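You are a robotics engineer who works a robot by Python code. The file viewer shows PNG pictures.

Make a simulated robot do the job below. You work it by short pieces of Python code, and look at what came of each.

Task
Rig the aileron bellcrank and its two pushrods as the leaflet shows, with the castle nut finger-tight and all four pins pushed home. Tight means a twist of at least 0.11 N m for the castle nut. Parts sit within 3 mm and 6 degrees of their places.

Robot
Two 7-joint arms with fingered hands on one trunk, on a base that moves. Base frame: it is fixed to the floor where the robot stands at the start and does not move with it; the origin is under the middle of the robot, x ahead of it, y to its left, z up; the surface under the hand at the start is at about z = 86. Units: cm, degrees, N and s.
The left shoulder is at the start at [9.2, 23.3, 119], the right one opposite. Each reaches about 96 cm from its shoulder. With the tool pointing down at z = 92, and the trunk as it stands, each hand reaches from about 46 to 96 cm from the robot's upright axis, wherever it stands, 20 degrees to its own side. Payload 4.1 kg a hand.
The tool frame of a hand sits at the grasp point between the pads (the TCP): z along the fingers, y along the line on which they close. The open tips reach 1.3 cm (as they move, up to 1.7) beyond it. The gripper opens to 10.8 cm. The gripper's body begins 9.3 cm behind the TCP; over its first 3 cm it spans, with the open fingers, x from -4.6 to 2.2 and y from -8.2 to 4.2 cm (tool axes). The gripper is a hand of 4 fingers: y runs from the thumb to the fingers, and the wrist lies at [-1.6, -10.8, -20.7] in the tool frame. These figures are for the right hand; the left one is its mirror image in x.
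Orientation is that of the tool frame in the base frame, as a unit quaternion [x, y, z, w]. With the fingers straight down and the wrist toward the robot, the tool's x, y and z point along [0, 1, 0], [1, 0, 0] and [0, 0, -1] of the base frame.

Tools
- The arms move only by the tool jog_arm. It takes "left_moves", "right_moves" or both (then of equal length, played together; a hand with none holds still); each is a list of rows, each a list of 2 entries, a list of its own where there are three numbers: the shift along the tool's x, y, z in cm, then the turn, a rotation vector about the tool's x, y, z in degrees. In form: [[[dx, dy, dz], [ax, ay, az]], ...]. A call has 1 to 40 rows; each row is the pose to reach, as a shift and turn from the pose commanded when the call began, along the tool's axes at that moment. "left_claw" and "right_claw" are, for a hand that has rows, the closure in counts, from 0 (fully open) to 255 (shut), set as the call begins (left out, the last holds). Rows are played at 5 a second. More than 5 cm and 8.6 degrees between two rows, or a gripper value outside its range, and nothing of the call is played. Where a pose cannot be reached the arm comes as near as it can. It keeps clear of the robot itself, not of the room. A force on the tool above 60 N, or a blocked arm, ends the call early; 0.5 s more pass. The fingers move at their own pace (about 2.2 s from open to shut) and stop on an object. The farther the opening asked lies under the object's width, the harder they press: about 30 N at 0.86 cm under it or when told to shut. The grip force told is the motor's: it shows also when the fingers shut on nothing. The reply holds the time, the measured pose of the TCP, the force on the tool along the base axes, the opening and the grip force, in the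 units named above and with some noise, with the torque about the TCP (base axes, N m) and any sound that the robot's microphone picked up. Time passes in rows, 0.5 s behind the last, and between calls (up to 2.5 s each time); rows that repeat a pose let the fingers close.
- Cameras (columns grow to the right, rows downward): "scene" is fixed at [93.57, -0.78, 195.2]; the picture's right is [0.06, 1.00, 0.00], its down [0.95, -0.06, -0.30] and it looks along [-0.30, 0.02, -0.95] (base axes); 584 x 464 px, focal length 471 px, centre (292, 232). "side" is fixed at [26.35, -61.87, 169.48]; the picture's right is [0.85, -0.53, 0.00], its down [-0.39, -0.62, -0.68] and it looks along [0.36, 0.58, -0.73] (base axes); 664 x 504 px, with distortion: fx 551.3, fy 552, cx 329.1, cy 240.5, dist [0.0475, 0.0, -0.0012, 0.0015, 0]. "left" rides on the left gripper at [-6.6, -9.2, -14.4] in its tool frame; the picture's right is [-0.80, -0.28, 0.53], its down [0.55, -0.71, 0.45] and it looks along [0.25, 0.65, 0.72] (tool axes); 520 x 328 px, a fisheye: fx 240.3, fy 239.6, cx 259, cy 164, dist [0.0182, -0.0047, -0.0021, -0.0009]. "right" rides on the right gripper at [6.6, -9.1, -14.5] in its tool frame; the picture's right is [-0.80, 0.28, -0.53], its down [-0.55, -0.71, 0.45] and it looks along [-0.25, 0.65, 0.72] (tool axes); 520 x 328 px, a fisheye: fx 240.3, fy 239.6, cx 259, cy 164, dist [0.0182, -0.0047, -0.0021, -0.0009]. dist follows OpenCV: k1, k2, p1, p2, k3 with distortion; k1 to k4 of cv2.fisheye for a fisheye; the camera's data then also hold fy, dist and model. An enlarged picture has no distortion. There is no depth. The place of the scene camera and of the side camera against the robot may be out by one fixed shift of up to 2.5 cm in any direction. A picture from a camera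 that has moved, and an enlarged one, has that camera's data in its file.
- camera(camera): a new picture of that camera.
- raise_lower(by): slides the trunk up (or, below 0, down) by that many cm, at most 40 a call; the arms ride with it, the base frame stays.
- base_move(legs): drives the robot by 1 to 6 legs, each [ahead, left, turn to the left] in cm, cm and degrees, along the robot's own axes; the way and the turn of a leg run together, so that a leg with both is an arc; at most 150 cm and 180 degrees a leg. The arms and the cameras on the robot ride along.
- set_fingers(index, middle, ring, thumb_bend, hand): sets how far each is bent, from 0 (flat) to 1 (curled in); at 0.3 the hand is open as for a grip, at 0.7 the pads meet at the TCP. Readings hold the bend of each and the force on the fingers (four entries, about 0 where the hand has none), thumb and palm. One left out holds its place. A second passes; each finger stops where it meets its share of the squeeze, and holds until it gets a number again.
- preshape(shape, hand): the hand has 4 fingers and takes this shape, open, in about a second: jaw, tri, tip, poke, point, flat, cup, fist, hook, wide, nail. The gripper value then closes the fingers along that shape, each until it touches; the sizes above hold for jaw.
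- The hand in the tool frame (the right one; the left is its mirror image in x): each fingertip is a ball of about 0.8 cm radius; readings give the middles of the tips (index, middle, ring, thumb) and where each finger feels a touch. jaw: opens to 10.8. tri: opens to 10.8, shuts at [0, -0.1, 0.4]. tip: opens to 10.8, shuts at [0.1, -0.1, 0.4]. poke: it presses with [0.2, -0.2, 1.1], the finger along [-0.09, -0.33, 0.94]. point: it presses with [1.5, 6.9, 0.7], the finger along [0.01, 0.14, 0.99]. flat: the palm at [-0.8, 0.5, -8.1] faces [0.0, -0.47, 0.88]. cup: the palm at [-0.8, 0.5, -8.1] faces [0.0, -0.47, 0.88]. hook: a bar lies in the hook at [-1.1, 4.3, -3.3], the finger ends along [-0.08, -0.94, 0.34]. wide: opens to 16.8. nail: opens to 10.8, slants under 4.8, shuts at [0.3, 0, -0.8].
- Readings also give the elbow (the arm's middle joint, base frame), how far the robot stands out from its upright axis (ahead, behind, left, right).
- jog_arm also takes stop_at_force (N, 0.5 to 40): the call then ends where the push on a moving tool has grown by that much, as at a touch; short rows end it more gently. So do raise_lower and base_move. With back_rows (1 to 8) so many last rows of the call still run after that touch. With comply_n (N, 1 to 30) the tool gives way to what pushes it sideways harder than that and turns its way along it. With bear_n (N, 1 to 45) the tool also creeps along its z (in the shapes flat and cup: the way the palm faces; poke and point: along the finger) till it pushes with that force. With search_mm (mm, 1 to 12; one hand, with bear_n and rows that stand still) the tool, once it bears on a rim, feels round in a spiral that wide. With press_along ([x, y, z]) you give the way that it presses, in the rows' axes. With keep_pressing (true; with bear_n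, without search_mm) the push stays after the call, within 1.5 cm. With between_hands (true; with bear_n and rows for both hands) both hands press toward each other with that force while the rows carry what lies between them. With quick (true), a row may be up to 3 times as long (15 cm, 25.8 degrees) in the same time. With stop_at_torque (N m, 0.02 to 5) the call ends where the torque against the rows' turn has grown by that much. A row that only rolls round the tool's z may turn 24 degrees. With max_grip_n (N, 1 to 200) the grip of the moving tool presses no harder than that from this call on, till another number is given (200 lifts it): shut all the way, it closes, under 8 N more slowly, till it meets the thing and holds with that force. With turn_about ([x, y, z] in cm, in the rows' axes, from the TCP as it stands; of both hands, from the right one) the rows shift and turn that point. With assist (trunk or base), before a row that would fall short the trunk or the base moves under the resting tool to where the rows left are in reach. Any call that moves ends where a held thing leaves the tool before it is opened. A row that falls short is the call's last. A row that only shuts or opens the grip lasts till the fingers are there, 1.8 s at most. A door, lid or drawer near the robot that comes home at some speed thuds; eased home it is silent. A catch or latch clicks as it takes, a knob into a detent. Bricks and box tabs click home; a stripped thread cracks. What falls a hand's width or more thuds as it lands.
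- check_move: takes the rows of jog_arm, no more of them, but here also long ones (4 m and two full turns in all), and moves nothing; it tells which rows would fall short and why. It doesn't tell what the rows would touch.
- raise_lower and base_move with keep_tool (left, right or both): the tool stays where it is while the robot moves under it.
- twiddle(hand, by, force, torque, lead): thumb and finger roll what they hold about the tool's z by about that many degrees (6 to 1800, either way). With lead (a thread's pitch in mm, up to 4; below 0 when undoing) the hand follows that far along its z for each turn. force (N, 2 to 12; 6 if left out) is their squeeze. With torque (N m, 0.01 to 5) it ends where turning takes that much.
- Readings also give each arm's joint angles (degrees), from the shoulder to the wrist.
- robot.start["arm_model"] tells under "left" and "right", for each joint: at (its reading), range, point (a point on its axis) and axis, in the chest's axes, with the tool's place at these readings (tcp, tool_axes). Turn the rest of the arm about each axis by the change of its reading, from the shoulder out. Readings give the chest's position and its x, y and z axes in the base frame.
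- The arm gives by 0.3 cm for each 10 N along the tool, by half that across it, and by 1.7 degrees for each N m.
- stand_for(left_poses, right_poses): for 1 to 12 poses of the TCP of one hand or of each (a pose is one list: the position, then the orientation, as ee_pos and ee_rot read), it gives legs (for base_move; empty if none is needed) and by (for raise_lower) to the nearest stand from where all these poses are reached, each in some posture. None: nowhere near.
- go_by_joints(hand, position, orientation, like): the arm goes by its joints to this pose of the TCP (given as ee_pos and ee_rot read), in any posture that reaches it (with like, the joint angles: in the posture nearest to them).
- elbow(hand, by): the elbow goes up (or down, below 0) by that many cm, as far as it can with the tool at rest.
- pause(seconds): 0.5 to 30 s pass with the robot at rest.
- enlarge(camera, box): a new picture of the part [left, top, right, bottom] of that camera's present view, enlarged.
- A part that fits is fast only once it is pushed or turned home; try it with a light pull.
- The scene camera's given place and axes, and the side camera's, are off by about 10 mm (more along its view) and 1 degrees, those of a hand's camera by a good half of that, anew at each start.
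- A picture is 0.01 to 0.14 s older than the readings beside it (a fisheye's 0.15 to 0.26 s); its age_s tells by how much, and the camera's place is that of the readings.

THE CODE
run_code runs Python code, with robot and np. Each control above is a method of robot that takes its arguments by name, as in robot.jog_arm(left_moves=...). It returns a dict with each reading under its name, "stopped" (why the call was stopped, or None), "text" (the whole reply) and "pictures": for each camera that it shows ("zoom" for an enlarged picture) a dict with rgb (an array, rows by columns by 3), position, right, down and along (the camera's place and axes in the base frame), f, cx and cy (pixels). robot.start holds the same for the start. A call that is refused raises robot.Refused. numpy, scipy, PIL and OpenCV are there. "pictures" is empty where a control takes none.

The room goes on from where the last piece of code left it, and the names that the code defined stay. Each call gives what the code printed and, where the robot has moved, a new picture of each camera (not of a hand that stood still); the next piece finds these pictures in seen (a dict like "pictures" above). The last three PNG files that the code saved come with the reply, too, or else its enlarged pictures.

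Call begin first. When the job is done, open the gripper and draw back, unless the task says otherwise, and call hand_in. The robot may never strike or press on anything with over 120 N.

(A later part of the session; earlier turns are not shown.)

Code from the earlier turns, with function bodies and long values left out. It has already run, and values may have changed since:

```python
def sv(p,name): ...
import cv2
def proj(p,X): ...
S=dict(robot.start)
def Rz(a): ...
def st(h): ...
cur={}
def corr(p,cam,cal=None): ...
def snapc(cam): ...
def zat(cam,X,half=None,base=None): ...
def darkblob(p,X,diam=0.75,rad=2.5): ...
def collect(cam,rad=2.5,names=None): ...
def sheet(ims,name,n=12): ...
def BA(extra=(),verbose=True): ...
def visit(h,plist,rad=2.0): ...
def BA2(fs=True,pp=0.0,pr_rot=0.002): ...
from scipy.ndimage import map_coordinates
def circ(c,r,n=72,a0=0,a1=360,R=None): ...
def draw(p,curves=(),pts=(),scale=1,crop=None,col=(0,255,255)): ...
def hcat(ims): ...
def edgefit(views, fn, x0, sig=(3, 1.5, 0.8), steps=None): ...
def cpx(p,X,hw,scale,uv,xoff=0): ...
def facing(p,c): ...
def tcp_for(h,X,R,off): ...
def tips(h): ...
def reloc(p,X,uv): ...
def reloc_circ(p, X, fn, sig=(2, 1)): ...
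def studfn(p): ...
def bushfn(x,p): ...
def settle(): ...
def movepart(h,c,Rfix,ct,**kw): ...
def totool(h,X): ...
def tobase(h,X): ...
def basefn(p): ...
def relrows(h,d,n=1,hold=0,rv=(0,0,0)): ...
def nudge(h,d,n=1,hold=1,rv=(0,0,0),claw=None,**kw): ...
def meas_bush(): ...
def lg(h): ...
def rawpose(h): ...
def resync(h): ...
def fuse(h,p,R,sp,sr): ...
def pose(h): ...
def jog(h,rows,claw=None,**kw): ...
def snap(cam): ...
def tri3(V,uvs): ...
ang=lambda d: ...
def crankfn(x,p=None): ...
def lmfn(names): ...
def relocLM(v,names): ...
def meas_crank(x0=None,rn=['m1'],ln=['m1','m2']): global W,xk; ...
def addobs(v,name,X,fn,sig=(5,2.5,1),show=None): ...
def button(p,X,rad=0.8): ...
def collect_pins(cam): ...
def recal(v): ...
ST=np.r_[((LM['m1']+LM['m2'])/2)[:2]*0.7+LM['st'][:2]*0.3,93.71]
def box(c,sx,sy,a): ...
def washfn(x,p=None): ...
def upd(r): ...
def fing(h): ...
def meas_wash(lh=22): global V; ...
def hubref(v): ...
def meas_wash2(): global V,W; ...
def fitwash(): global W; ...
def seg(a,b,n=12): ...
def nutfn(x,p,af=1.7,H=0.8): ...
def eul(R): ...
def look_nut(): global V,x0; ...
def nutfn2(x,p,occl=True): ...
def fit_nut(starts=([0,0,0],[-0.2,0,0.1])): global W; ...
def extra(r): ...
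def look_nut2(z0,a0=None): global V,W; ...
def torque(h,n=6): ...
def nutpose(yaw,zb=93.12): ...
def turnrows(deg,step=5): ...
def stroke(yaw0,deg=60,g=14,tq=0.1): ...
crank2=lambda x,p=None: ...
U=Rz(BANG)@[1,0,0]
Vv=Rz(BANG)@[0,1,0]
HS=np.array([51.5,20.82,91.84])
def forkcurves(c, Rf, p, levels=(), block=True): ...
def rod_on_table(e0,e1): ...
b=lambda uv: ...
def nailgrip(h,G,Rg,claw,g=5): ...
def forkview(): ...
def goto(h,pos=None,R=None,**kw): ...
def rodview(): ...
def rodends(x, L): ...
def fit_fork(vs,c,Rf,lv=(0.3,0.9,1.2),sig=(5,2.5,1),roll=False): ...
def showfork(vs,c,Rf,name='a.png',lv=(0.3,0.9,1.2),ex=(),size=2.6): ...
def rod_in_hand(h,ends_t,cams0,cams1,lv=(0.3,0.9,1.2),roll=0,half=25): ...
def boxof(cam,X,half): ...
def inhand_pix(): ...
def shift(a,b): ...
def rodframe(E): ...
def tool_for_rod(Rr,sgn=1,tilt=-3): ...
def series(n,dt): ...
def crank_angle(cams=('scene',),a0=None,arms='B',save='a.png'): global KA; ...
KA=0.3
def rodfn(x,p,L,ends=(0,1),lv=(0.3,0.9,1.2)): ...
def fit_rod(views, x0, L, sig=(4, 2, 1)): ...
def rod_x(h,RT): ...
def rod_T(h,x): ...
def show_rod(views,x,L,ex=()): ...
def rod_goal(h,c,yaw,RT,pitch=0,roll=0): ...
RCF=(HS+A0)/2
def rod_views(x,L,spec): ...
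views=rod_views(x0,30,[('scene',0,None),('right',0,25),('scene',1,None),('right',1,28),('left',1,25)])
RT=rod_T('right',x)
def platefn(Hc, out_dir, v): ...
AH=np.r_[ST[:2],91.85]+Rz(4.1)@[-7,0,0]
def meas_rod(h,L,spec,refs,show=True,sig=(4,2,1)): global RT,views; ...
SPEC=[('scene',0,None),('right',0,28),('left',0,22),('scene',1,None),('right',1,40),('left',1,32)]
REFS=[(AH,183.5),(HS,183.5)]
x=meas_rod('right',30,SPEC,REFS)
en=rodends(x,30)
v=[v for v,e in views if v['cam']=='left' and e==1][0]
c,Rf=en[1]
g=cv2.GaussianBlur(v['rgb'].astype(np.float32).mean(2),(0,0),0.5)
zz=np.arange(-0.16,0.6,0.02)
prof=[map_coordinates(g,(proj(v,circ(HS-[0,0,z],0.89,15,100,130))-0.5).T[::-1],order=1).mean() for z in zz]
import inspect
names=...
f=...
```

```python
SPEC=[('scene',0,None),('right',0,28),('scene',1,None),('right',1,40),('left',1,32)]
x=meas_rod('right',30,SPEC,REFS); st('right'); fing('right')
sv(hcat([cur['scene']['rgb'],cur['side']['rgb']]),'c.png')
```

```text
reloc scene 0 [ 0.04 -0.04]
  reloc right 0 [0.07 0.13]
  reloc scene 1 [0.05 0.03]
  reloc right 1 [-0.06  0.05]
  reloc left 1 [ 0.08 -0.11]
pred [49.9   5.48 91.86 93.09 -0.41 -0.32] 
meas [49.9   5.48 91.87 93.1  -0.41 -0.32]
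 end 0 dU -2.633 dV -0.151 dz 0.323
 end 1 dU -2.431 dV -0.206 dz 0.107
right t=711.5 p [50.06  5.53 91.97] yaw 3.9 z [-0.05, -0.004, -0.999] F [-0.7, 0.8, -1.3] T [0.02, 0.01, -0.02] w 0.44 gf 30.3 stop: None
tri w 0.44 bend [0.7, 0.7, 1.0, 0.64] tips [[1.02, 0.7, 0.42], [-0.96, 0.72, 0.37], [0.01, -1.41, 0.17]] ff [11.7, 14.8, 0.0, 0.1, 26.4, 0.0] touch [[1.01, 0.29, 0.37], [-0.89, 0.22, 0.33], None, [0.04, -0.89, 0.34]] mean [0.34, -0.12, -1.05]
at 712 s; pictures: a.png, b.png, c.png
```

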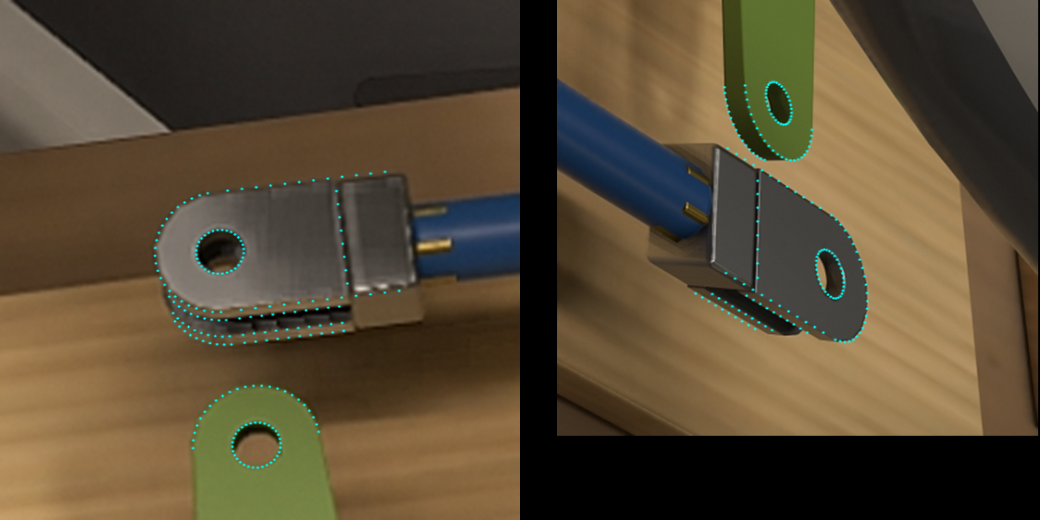

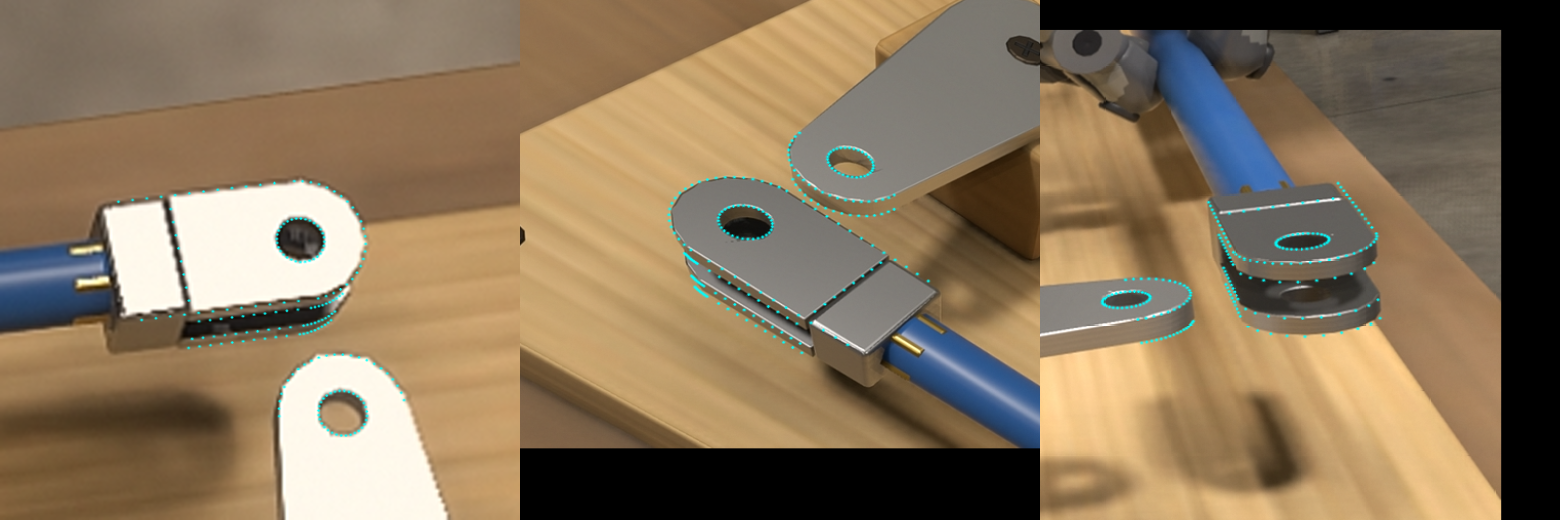

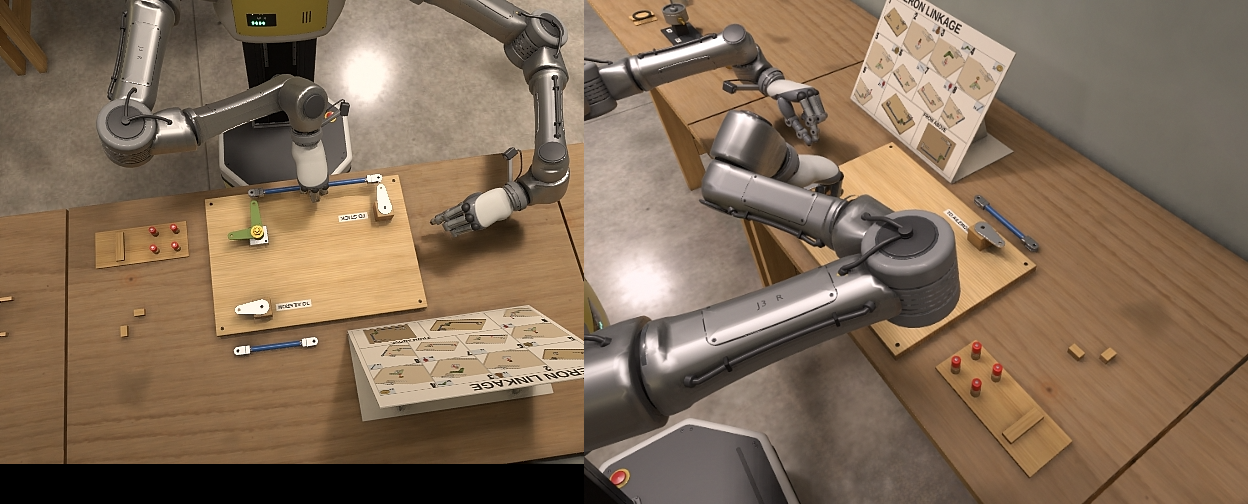

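```python
goto('right',*rod_goal('right',RCF-2.15*U,93.49,RT),step=0.3,hold=3)
x=meas_rod('right',30,SPEC,REFS); st('right'); fing('right')
```

```text
right t=713.0 p [50.44  5.77 91.77] yaw 4.3 z [-0.057, 0.003, -0.998] F [-0.1, -0.1, -2.4] T [-0.01, 0.02, 0.02] w 0.44 gf 30.1 stop: None
  reloc scene 0 [ 0.04 -0.03]
  reloc right 0 [0.11 0.1 ]
  reloc scene 1 [0.05 0.02]
  reloc right 1 [-0.    0.03]
  reloc left 1 [ 0.08 -0.12]
pred [50.29  5.71 91.65 93.47  0.04  0.11] 
meas [50.29  5.74 91.6  93.59  0.15 -1.94]
 end 0 dU -2.121 dV 0.073 dz -0.094
 end 1 dU -2.173 dV 0.019 dz -0.014
right t=713.0 p [50.45  5.76 91.75] yaw 4.3 z [-0.058, 0.003, -0.998] F [-0.1, -0.1, -2.4] T [-0.01, 0.02, 0.02] w 0.44 gf 30.1 stop: None
tri w 0.44 bend [0.7, 0.7, 1.0, 0.64] tips [[1.02, 0.7, 0.42], [-0.96, 0.72, 0.37], [0.01, -1.41, 0.17]] ff [11.8, 14.9, 0.0, 0.0, 26.3, 0.0] touch [[0.98, 0.28, 0.42], [-0.92, 0.28, 0.33], None, [-0.08, -0.94, 0.34]] mean [0.2, -0.2, -1.06]
at 713 s; pictures: scene, right, side, a.png, b.png
```

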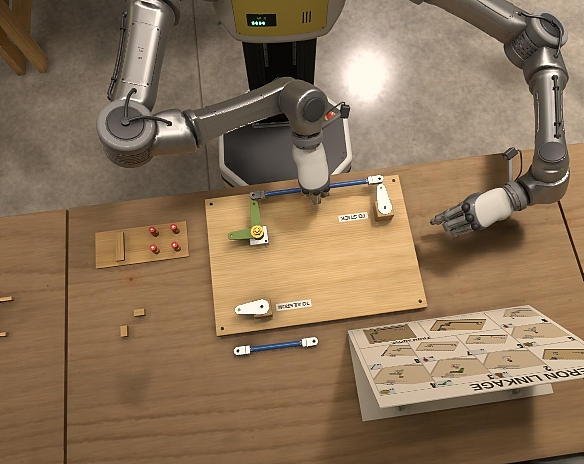

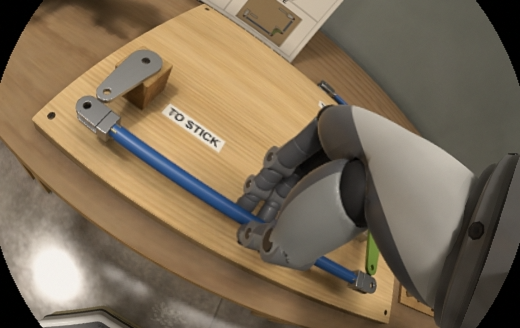

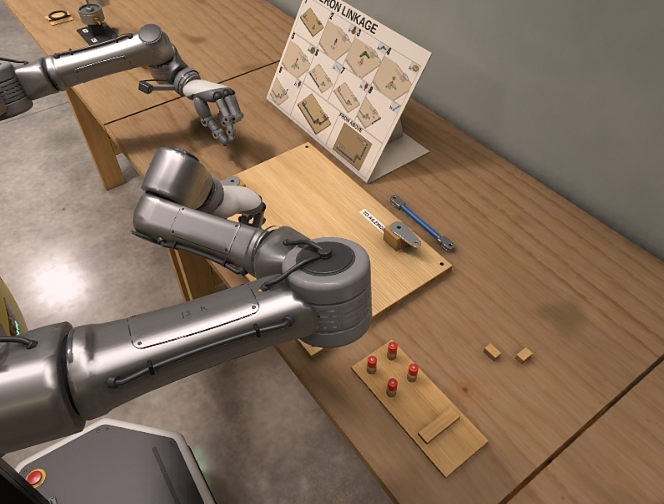

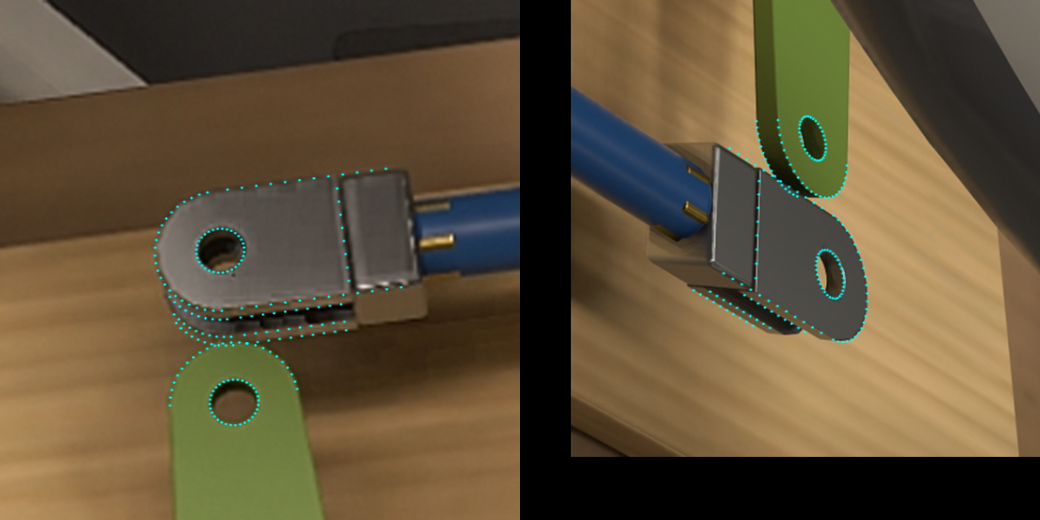

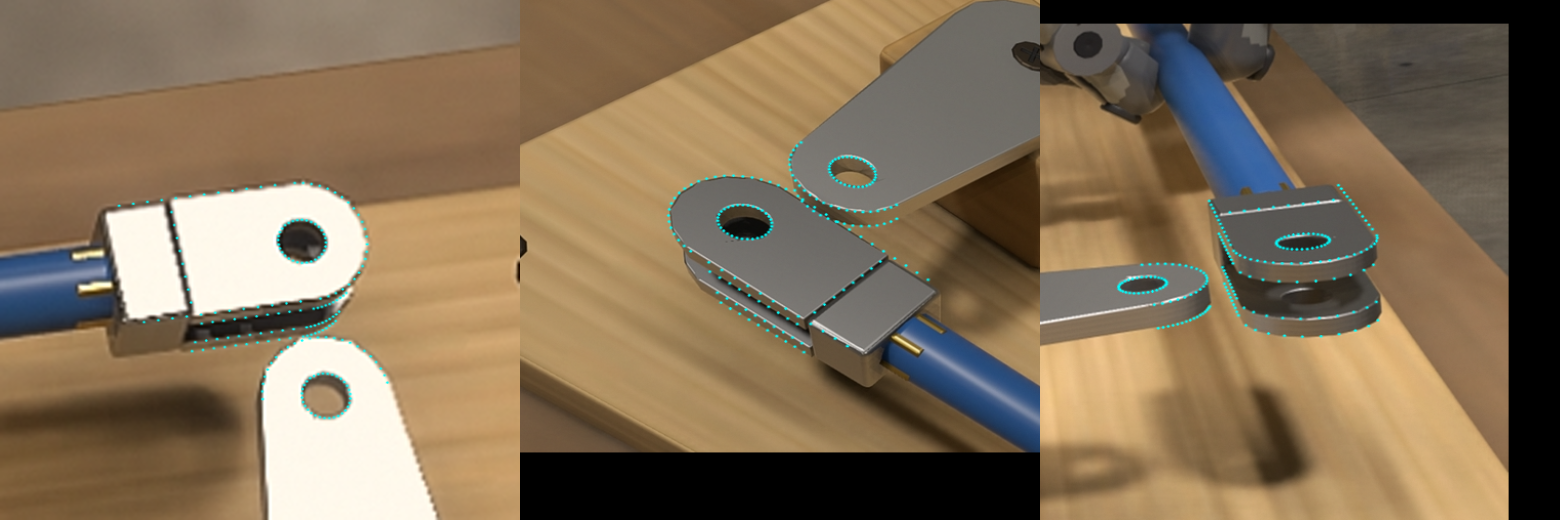

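```python
for i in range(2):
    x=meas_rod('right',30,SPEC,REFS,show=False)
print(torque('right',4))
```

```text
reloc scene 0 [ 0.04 -0.03]
  reloc right 0 [0.11 0.1 ]
  reloc scene 1 [0.06 0.02]
  reloc right 1 [-0.    0.04]
  reloc left 1 [ 0.08 -0.12]
pred [50.29  5.74 91.6  93.59  0.15 -1.94] 
meas [50.29  5.74 91.6  93.59  0.15 -1.95]
 end 0 dU -2.121 dV 0.071 dz -0.095
 end 1 dU -2.174 dV 0.017 dz -0.014
  reloc scene 0 [ 0.04 -0.03]
  reloc right 0 [0.11 0.1 ]
  reloc scene 1 [0.05 0.02]
  reloc right 1 [-0.    0.04]
  reloc left 1 [ 0.08 -0.12]
pred [50.29  5.74 91.6  93.59  0.15 -1.95] 
meas [50.27  5.75 91.59 93.59  0.09  0.52]
 end 0 dU -2.108 dV 0.084 dz -0.086
 end 1 dU -2.166 dV 0.031 dz -0.040
(array([-0.01,  0.  ,  0.02]), array([ 0.01,  0.07, -0.81]))
at 715 s; pictures: scene, side, 1214_zoom.png, 1215_zoom.png, 1216_zoom.png
```

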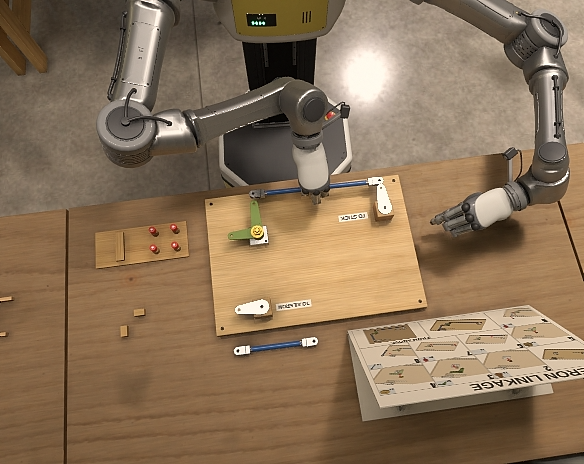

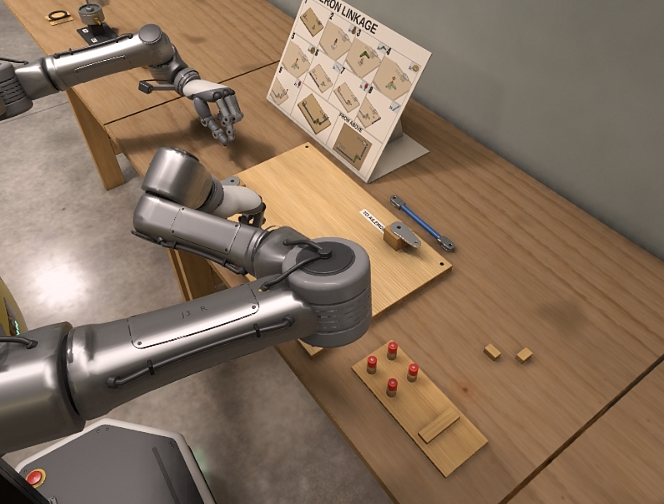

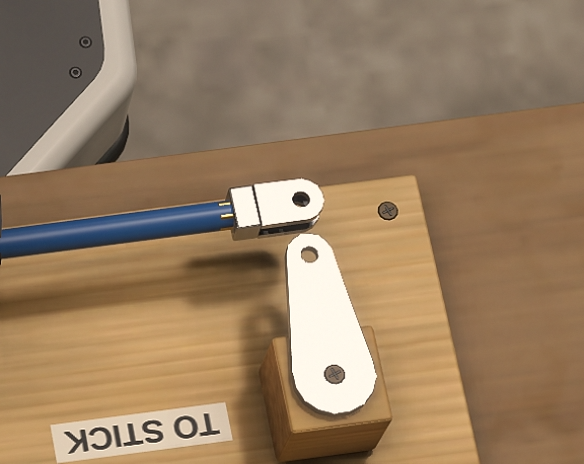

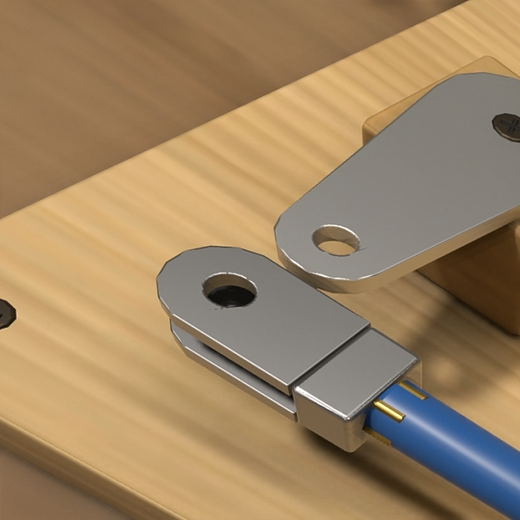

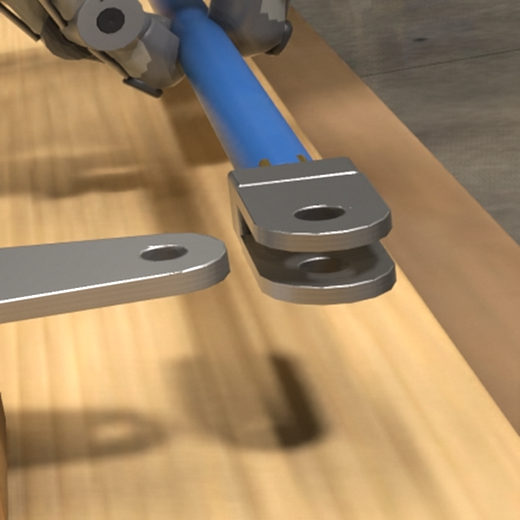

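```python
nudge('right',np.array([0,0,0.06])-0.05*Vv,1,2)
nudge('right',0.7*U,7,2,stop_at_force=3)
print(torque('right',3)); fing('right')
x=meas_rod('right',30,SPEC,REFS)
```

```text
right t=716.2 p [50.46  5.72 91.82] yaw 4.3 z [-0.058, 0.004, -0.998] F [0.1, 0.8, -0.6] T [0.01, 0.0, 0.01] w 0.45 gf 30.3 stop: None
right t=718.1 p [50.96  5.72 91.86] yaw 4.4 z [-0.058, 0.002, -0.998] F [-0.5, 0.7, -0.6] T [0.0, -0.01, 0.05] w 0.46 gf 30.0 stop: stopped in row 7 (right hand): the force on the tool changed by as much as was asked; the commanded pose now lies on the row's line, as far along as the tool got
(array([-0.01,  0.01,  0.02]), array([-1.07, -0.05, -0.84]))
tri w 0.39 bend [0.7, 0.7, 1.0, 0.64] tips [[1.17, 0.71, 0.26], [-0.9, 0.78, 0.2], [0.02, -1.38, 0.35]] ff [11.3, 14.6, 0.1, 0.0, 26.8, 0.0] touch [[1.17, 0.22, 0.41], [-0.94, 0.22, 0.3], None, [0.06, -0.94, 0.25]] mean [-1.09, -0.11, -0.76]
  reloc scene 1 [0.05 0.02]
  reloc right 1 [-0.03  0.03]
  reloc left 1 [ 0.08 -0.11]
pred [50.77  5.74 91.56 93.66  0.09  0.58] 
meas [50.67  5.75 91.71 93.68 -1.06  1.62]
 end 0 dU -1.680 dV 0.072 dz 0.334
 end 1 dU -1.784 dV 0.014 dz -0.220
at 720 s; pictures: scene, right, side, a.png, b.png
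```

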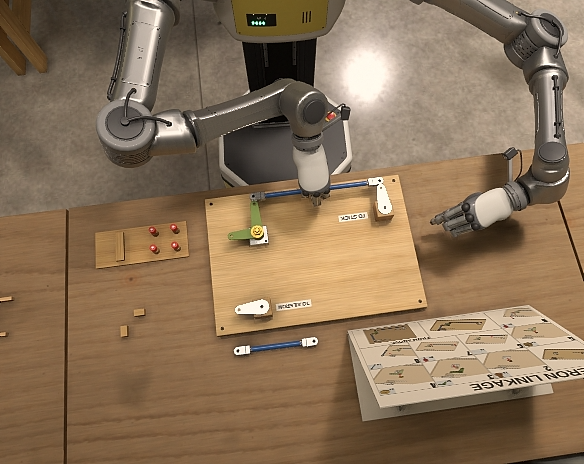

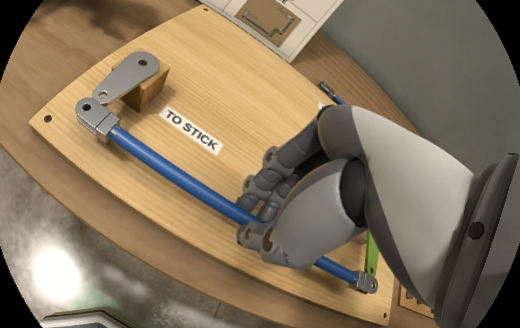

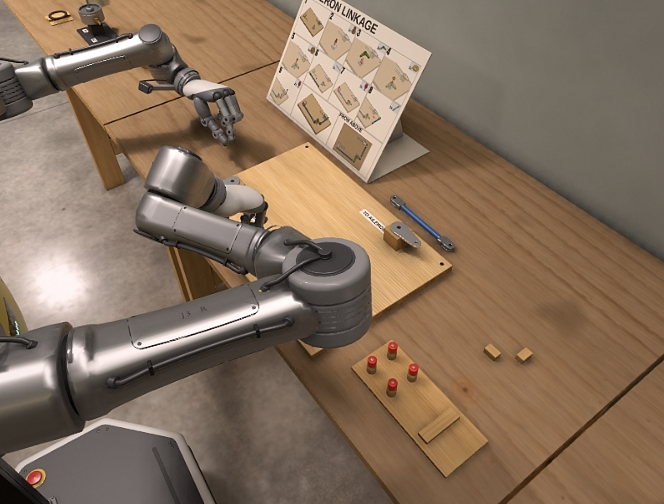

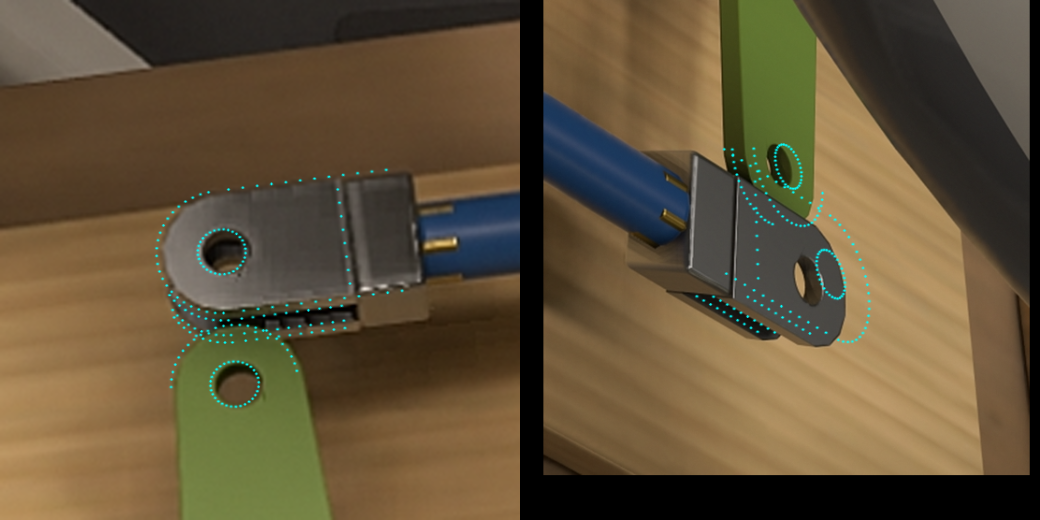

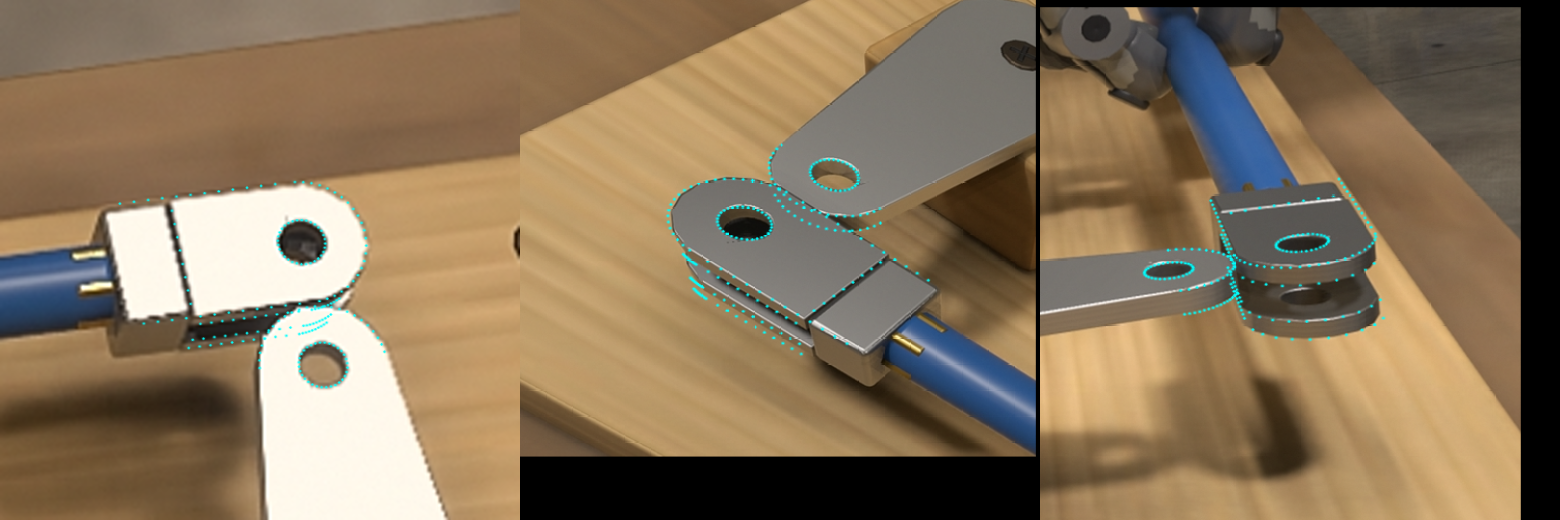

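```python
nudge('right',-0.45*U,3,2)
RT=rod_T('right',np.r_[50.25,5.73,91.55,93.65,0,0])
x=meas_rod('right',30,SPEC,REFS,sig=(6,4,2,1)); fing('right')
x=meas_rod('right',30,SPEC,REFS)
```

```text
right t=721.1 p [50.49  5.71 91.75] yaw 4.3 z [-0.059, 0.003, -0.998] F [-0.3, 1.0, 0.1] T [0.0, 0.0, -0.1] w 0.4 gf 29.8 stop: None
  reloc scene 0 [0.05 0.03]
  reloc right 0 [0.   0.06]
  reloc scene 1 [0.06 0.02]
  reloc right 1 [-0.1  -0.03]
  reloc left 1 [ 0.08 -0.12]
pred [50.24  5.74 91.58 93.66  0.01 -0.03] 
meas [50.37  5.71 91.39 93.03  0.12 10.21]
 end 0 dU -2.063 dV 0.036 dz -0.305
 end 1 dU -1.826 dV -0.018 dz -0.243
tri w 0.4 bend [0.7, 0.7, 1.0, 0.64] tips [[1.31, 0.58, 0.41], [-0.9, 0.78, 0.2], [-0.04, -1.57, 0.27]] ff [15.0, 13.8, 0.0, 0.1, 29.2, 0.0] touch [[1.27, 0.11, 0.31], [-0.92, 0.18, 0.36], None, [-0.03, -0.96, 0.22]] mean [-0.01, -0.05, -0.73]
  reloc scene 0 [0.05 0.03]
  reloc right 0 [0.   0.06]
  reloc scene 1 [0.06 0.03]
  reloc right 1 [-0.09 -0.03]
  reloc left 1 [ 0.08 -0.12]
pred [50.37  5.71 91.39 93.03  0.12 10.21] 
meas [50.39  5.71 91.31 93.13  0.44  9.68]
 end 0 dU -2.019 dV 0.038 dz -0.462
 end 1 dU -1.833 dV -0.017 dz -0.231
at 721 s; pictures: scene, right, side, a.png, b.png
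```

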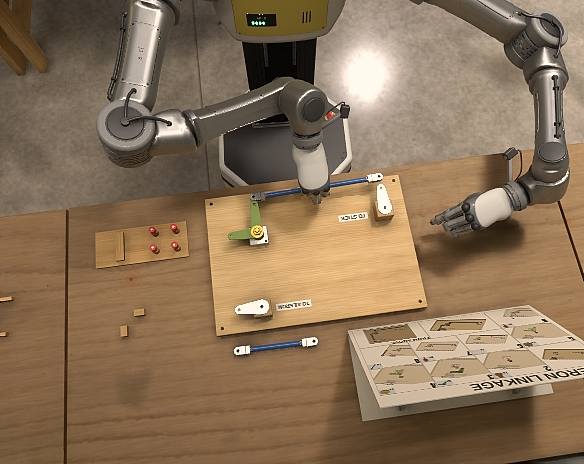

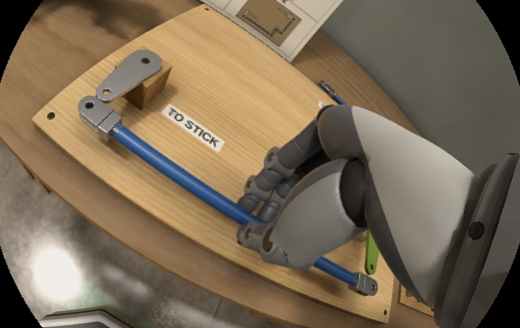

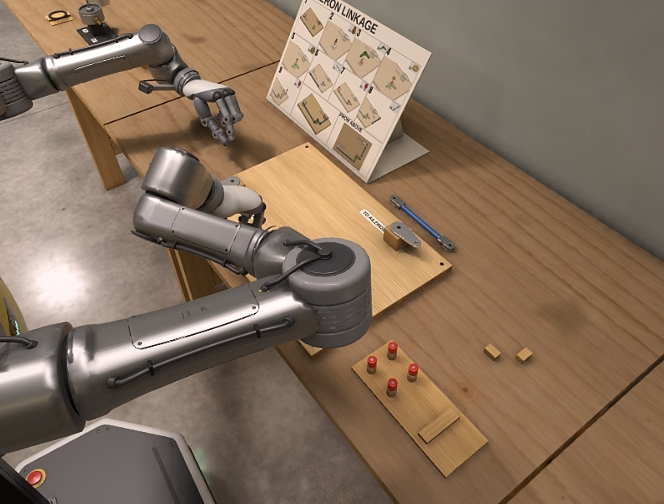

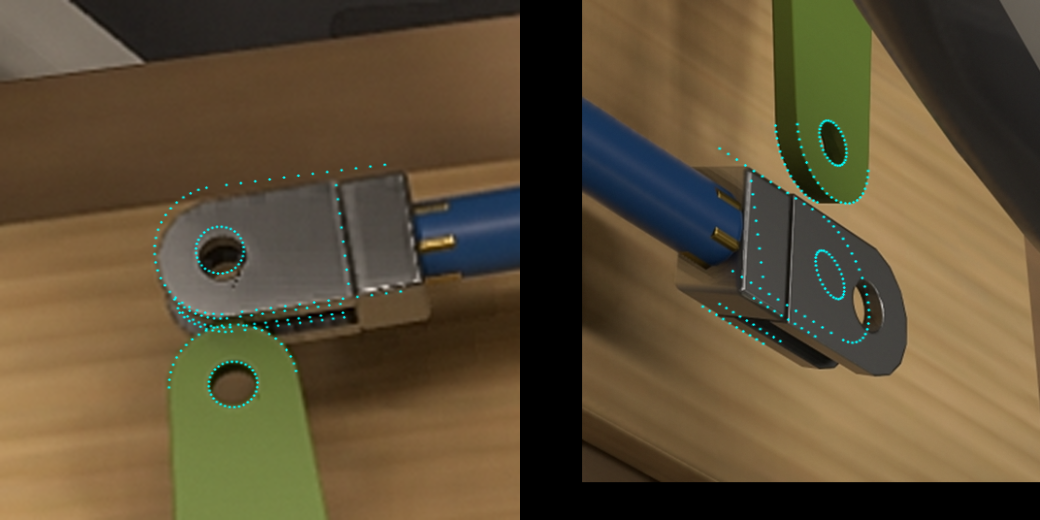

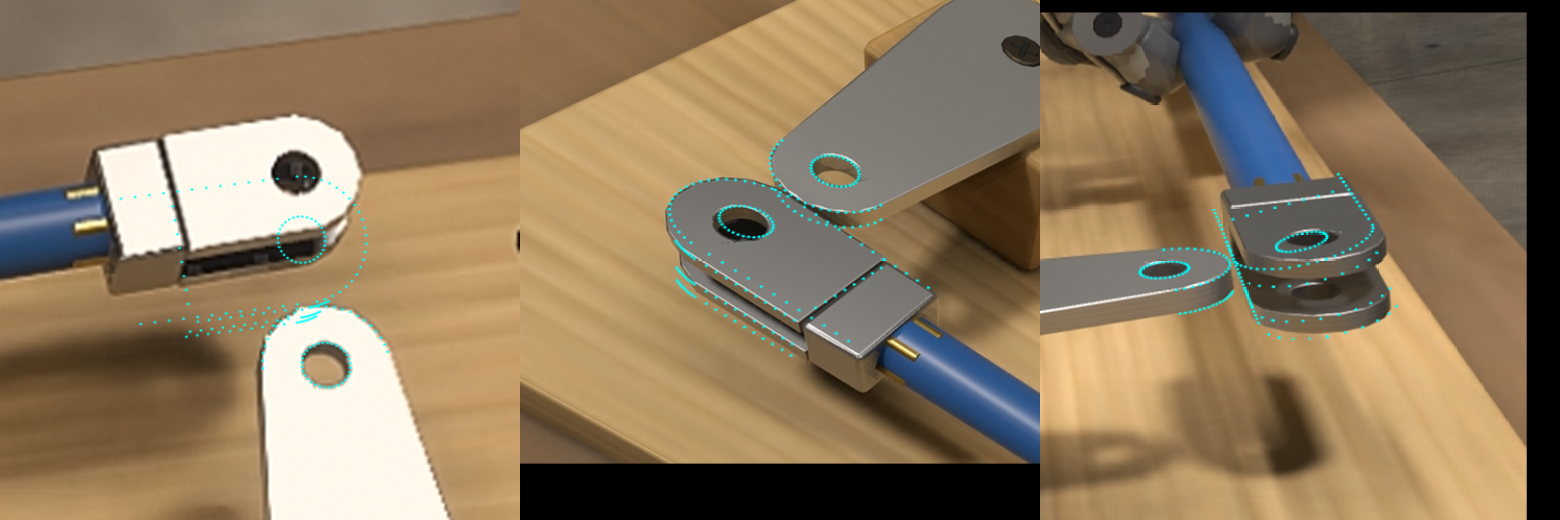

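```python
nudge('right',-0.6*U,2,1)
ims=[]
for i in range(6):
    settle(); snap('scene'); v=zat('scene',np.r_[50.5,20,92],(20,20)); a=cv2.resize(v['rgb'],(260,260))
    snap('left'); w=zat('left',HS+[-1.5,0,0],28); b=cv2.resize(w['rgb'],(260,260))
    ims.append(np.vstack([a,b])); print(S['time'],S['right_grip_width'],S['right_finger forces'],S['right_fingertips'][0],S['right_fingertips'][1],S['right_fingertips'][3])
sv(hcat(ims),'a.png')
```

```text
right t=722.2 p [49.89  5.68 91.78] yaw 4.3 z [-0.059, 0.003, -0.998] F [-0.5, -0.2, -1.0] T [0.01, -0.01, 0.02] w 0.42 gf 29.7 stop: None
722.7 0.39 [13.8, 15.5, 0.0, 0.1, 29.2, 0.0] [1.31, 0.61, 0.41] [-0.86, 0.61, 0.4] [-0.07, -1.52, 0.31]
723.2 0.4 [11.9, 14.4, 0.0, 0.0, 26.2, 0.0] [0.93, 0.78, 0.35] [-0.82, 0.63, 0.33] [0.0, -1.48, 0.32]
723.7 0.36 [11.3, 14.2, 0.0, 0.0, 25.4, 0.0] [0.98, 0.65, 0.44] [-0.99, 0.73, 0.39] [0.0, -1.48, 0.32]
724.2 0.31 [12.2, 15.2, 0.1, 0.0, 27.4, 0.0] [1.2, 0.78, 0.37] [-0.99, 0.73, 0.39] [0.0, -1.48, 0.32]
724.8 0.4 [10.7, 15.2, 0.0, 0.1, 25.9, 0.1] [0.78, 0.79, 0.42] [-0.82, 0.7, 0.45] [0.0, -1.48, 0.32]
725.3 0.38 [9.7, 15.2, 0.0, 0.0, 24.7, 0.0] [0.97, 0.9, 0.47] [-0.96, 0.69, 0.38] [0.0, -1.34, 0.19]
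at 725 s; pictures: scene, right, side, a.png
```

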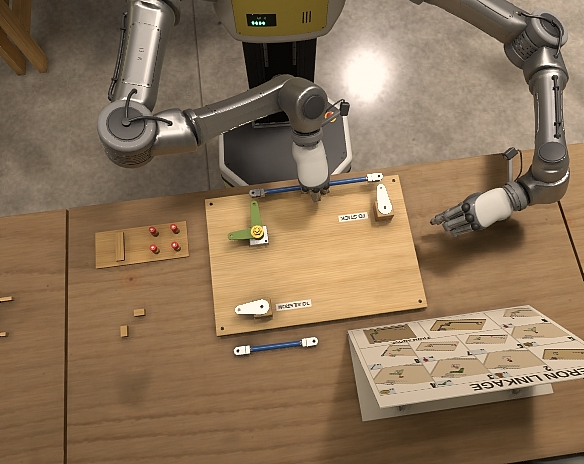

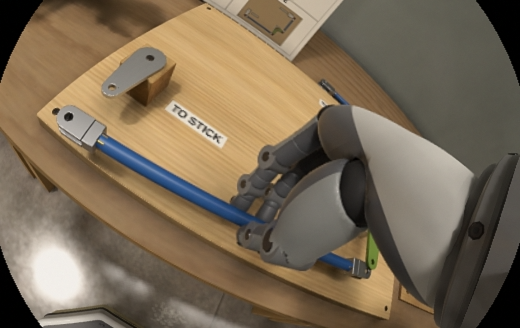

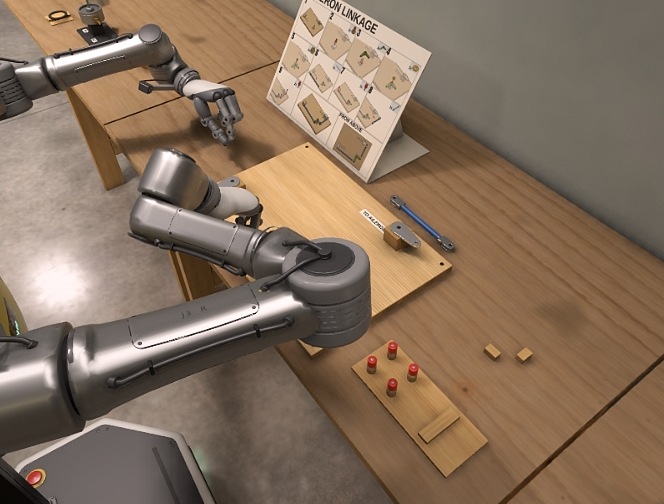

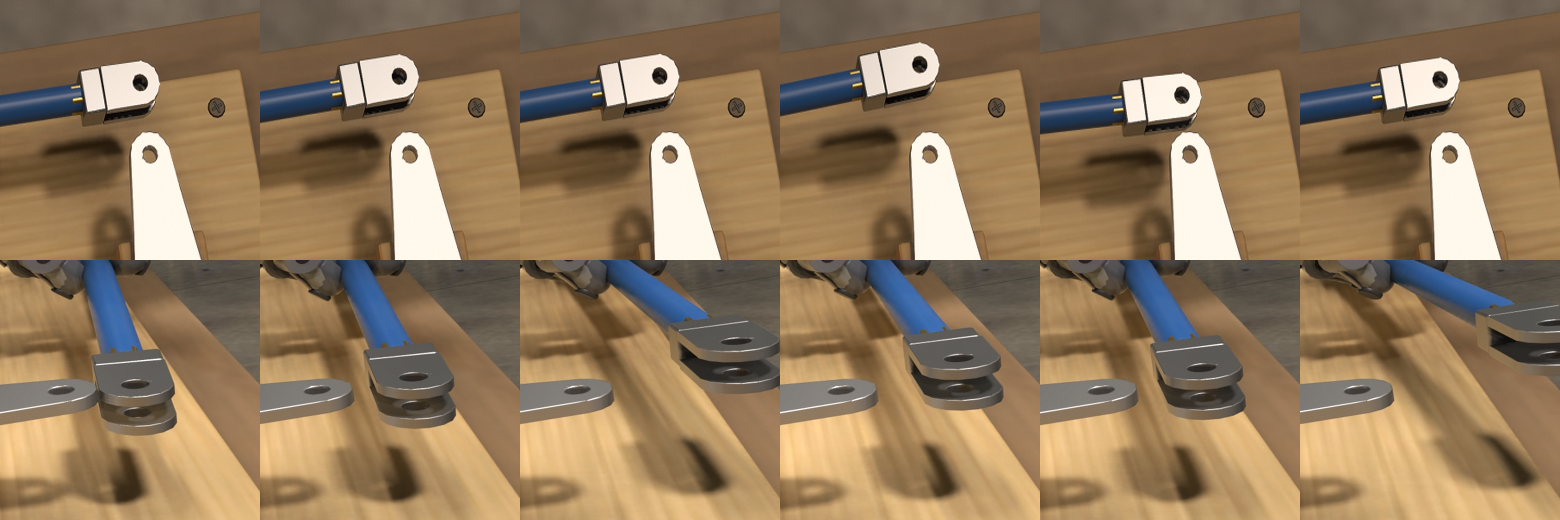

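```python
nudge('right',-2.0*U,2,4,claw=255,max_grip_n=14)
def watch(n=6,X=None,hw=20):
    ims=[]
    for i in range(n):
        settle(); snap('scene'); v=zat('scene',np.r_[49,20,92] if X is None else X,(hw,hw)); a=cv2.resize(v['rgb'],(260,260))
        snap('left'); w=zat('left',HS+[-3,0,0],40); b=cv2.resize(w['rgb'],(260,260))
        ims.append(np.vstack([a,b])); print(S['time'],S['right_grip_width'],S['right_finger forces'],S['right_fingertips'][0],S['right_fingertips'][1],S['right_fingertips'][3])
    sv(hcat(ims),'a.png')
watch()
```

```text
right t=727.0 p [47.89  5.54 91.79] yaw 4.3 z [-0.059, 0.003, -0.998] F [-0.3, -0.4, -0.9] T [0.03, -0.01, 0.02] w 0.57 gf 14.0 stop: None
727.5 0.56 [5.7, 7.0, 0.0, 0.0, 12.5, 0.1] [0.97, 0.8, 0.39] [-0.95, 0.66, 0.35] [0.04, -1.55, 0.26]
728.0 0.56 [5.7, 7.1, 0.0, 0.0, 12.6, 0.1] [0.97, 0.8, 0.39] [-0.95, 0.66, 0.35] [0.04, -1.55, 0.26]
728.5 0.56 [5.7, 7.1, 0.1, 0.0, 12.6, 0.1] [0.97, 0.8, 0.39] [-0.95, 0.66, 0.35] [0.04, -1.55, 0.26]
729.0 0.56 [5.7, 7.0, 0.0, 0.1, 12.6, 0.1] [0.97, 0.8, 0.39] [-0.95, 0.66, 0.35] [0.04, -1.55, 0.26]
729.5 0.56 [5.6, 6.9, 0.1, 0.1, 12.6, 0.0] [0.97, 0.8, 0.39] [-0.95, 0.66, 0.35] [0.04, -1.55, 0.26]
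730.0 0.53 [5.3, 7.1, 0.0, 0.0, 12.3, 0.0] [0.97, 0.8, 0.39] [-0.91, 0.77, 0.44] [0.04, -1.55, 0.26]
at 730 s; pictures: scene, right, side, a.png
```

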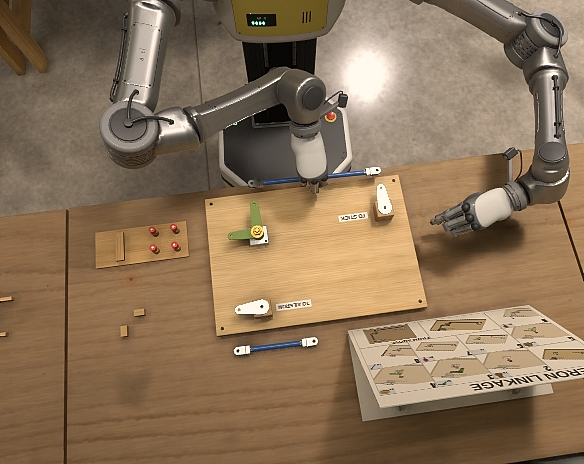

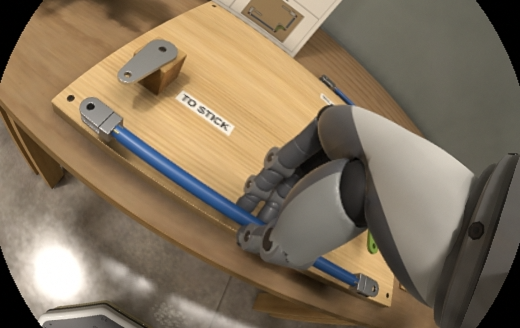

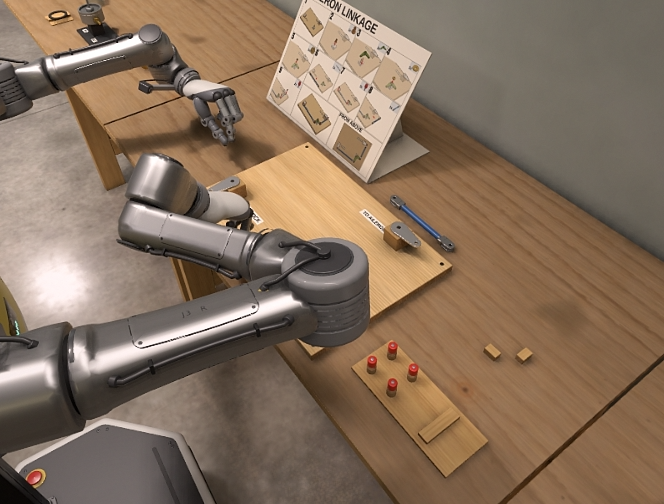

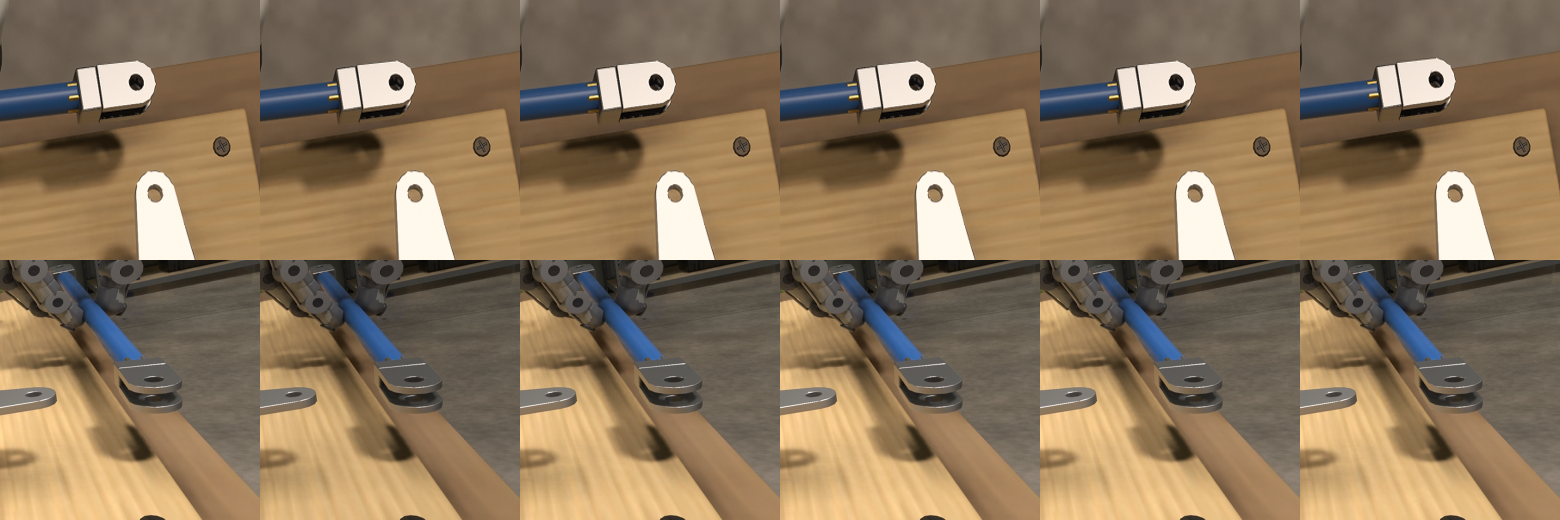

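```python
nudge('right',2.2*U,4,2)
crank_angle(('scene',),arms='B',save='c.png')
RT=(np.array([-0.03,-0.2,0.15]),rod_T('right',np.r_[50.25,5.73,91.55,93.65,0,0])[1])
x=meas_rod('right',30,SPEC,REFS,sig=(6,4,2,1)); fing('right')
```

```text
right t=731.7 p [50.06  5.67 91.8 ] yaw 4.3 z [-0.059, 0.003, -0.998] F [0.3, -0.6, -1.3] T [-0.02, -0.05, 0.01] w 0.48 gf 13.9 stop: None
crank angle [3.78]
  reloc scene 0 [0.05 0.02]
  reloc right 0 [0.01 0.14]
  reloc scene 1 [0.05 0.03]
  reloc right 1 [0.06 0.05]
  reloc left 1 [ 0.07 -0.11]
pred [49.88  5.62 91.62 93.62  0.01  0.01] 
meas [49.81  5.68 91.57 93.88  0.07  0.87]
 end 0 dU -2.492 dV 0.042 dz -0.101
 end 1 dU -2.699 dV -0.011 dz -0.066
tri w 0.48 bend [0.7, 0.7, 1.0, 0.65] tips [[0.97, 0.8, 0.39], [-0.9, 0.75, 0.43], [0.04, -1.55, 0.26]] ff [5.0, 6.3, 0.0, 0.0, 11.3, 0.0] touch [[1.03, 0.23, 0.45], [-0.86, 0.18, 0.39], None, [-0.06, -0.93, 0.32]] mean [0.2, 0.27, -1.14]
at 732 s; pictures: scene, right, side, c.png, a.png, b.png
```

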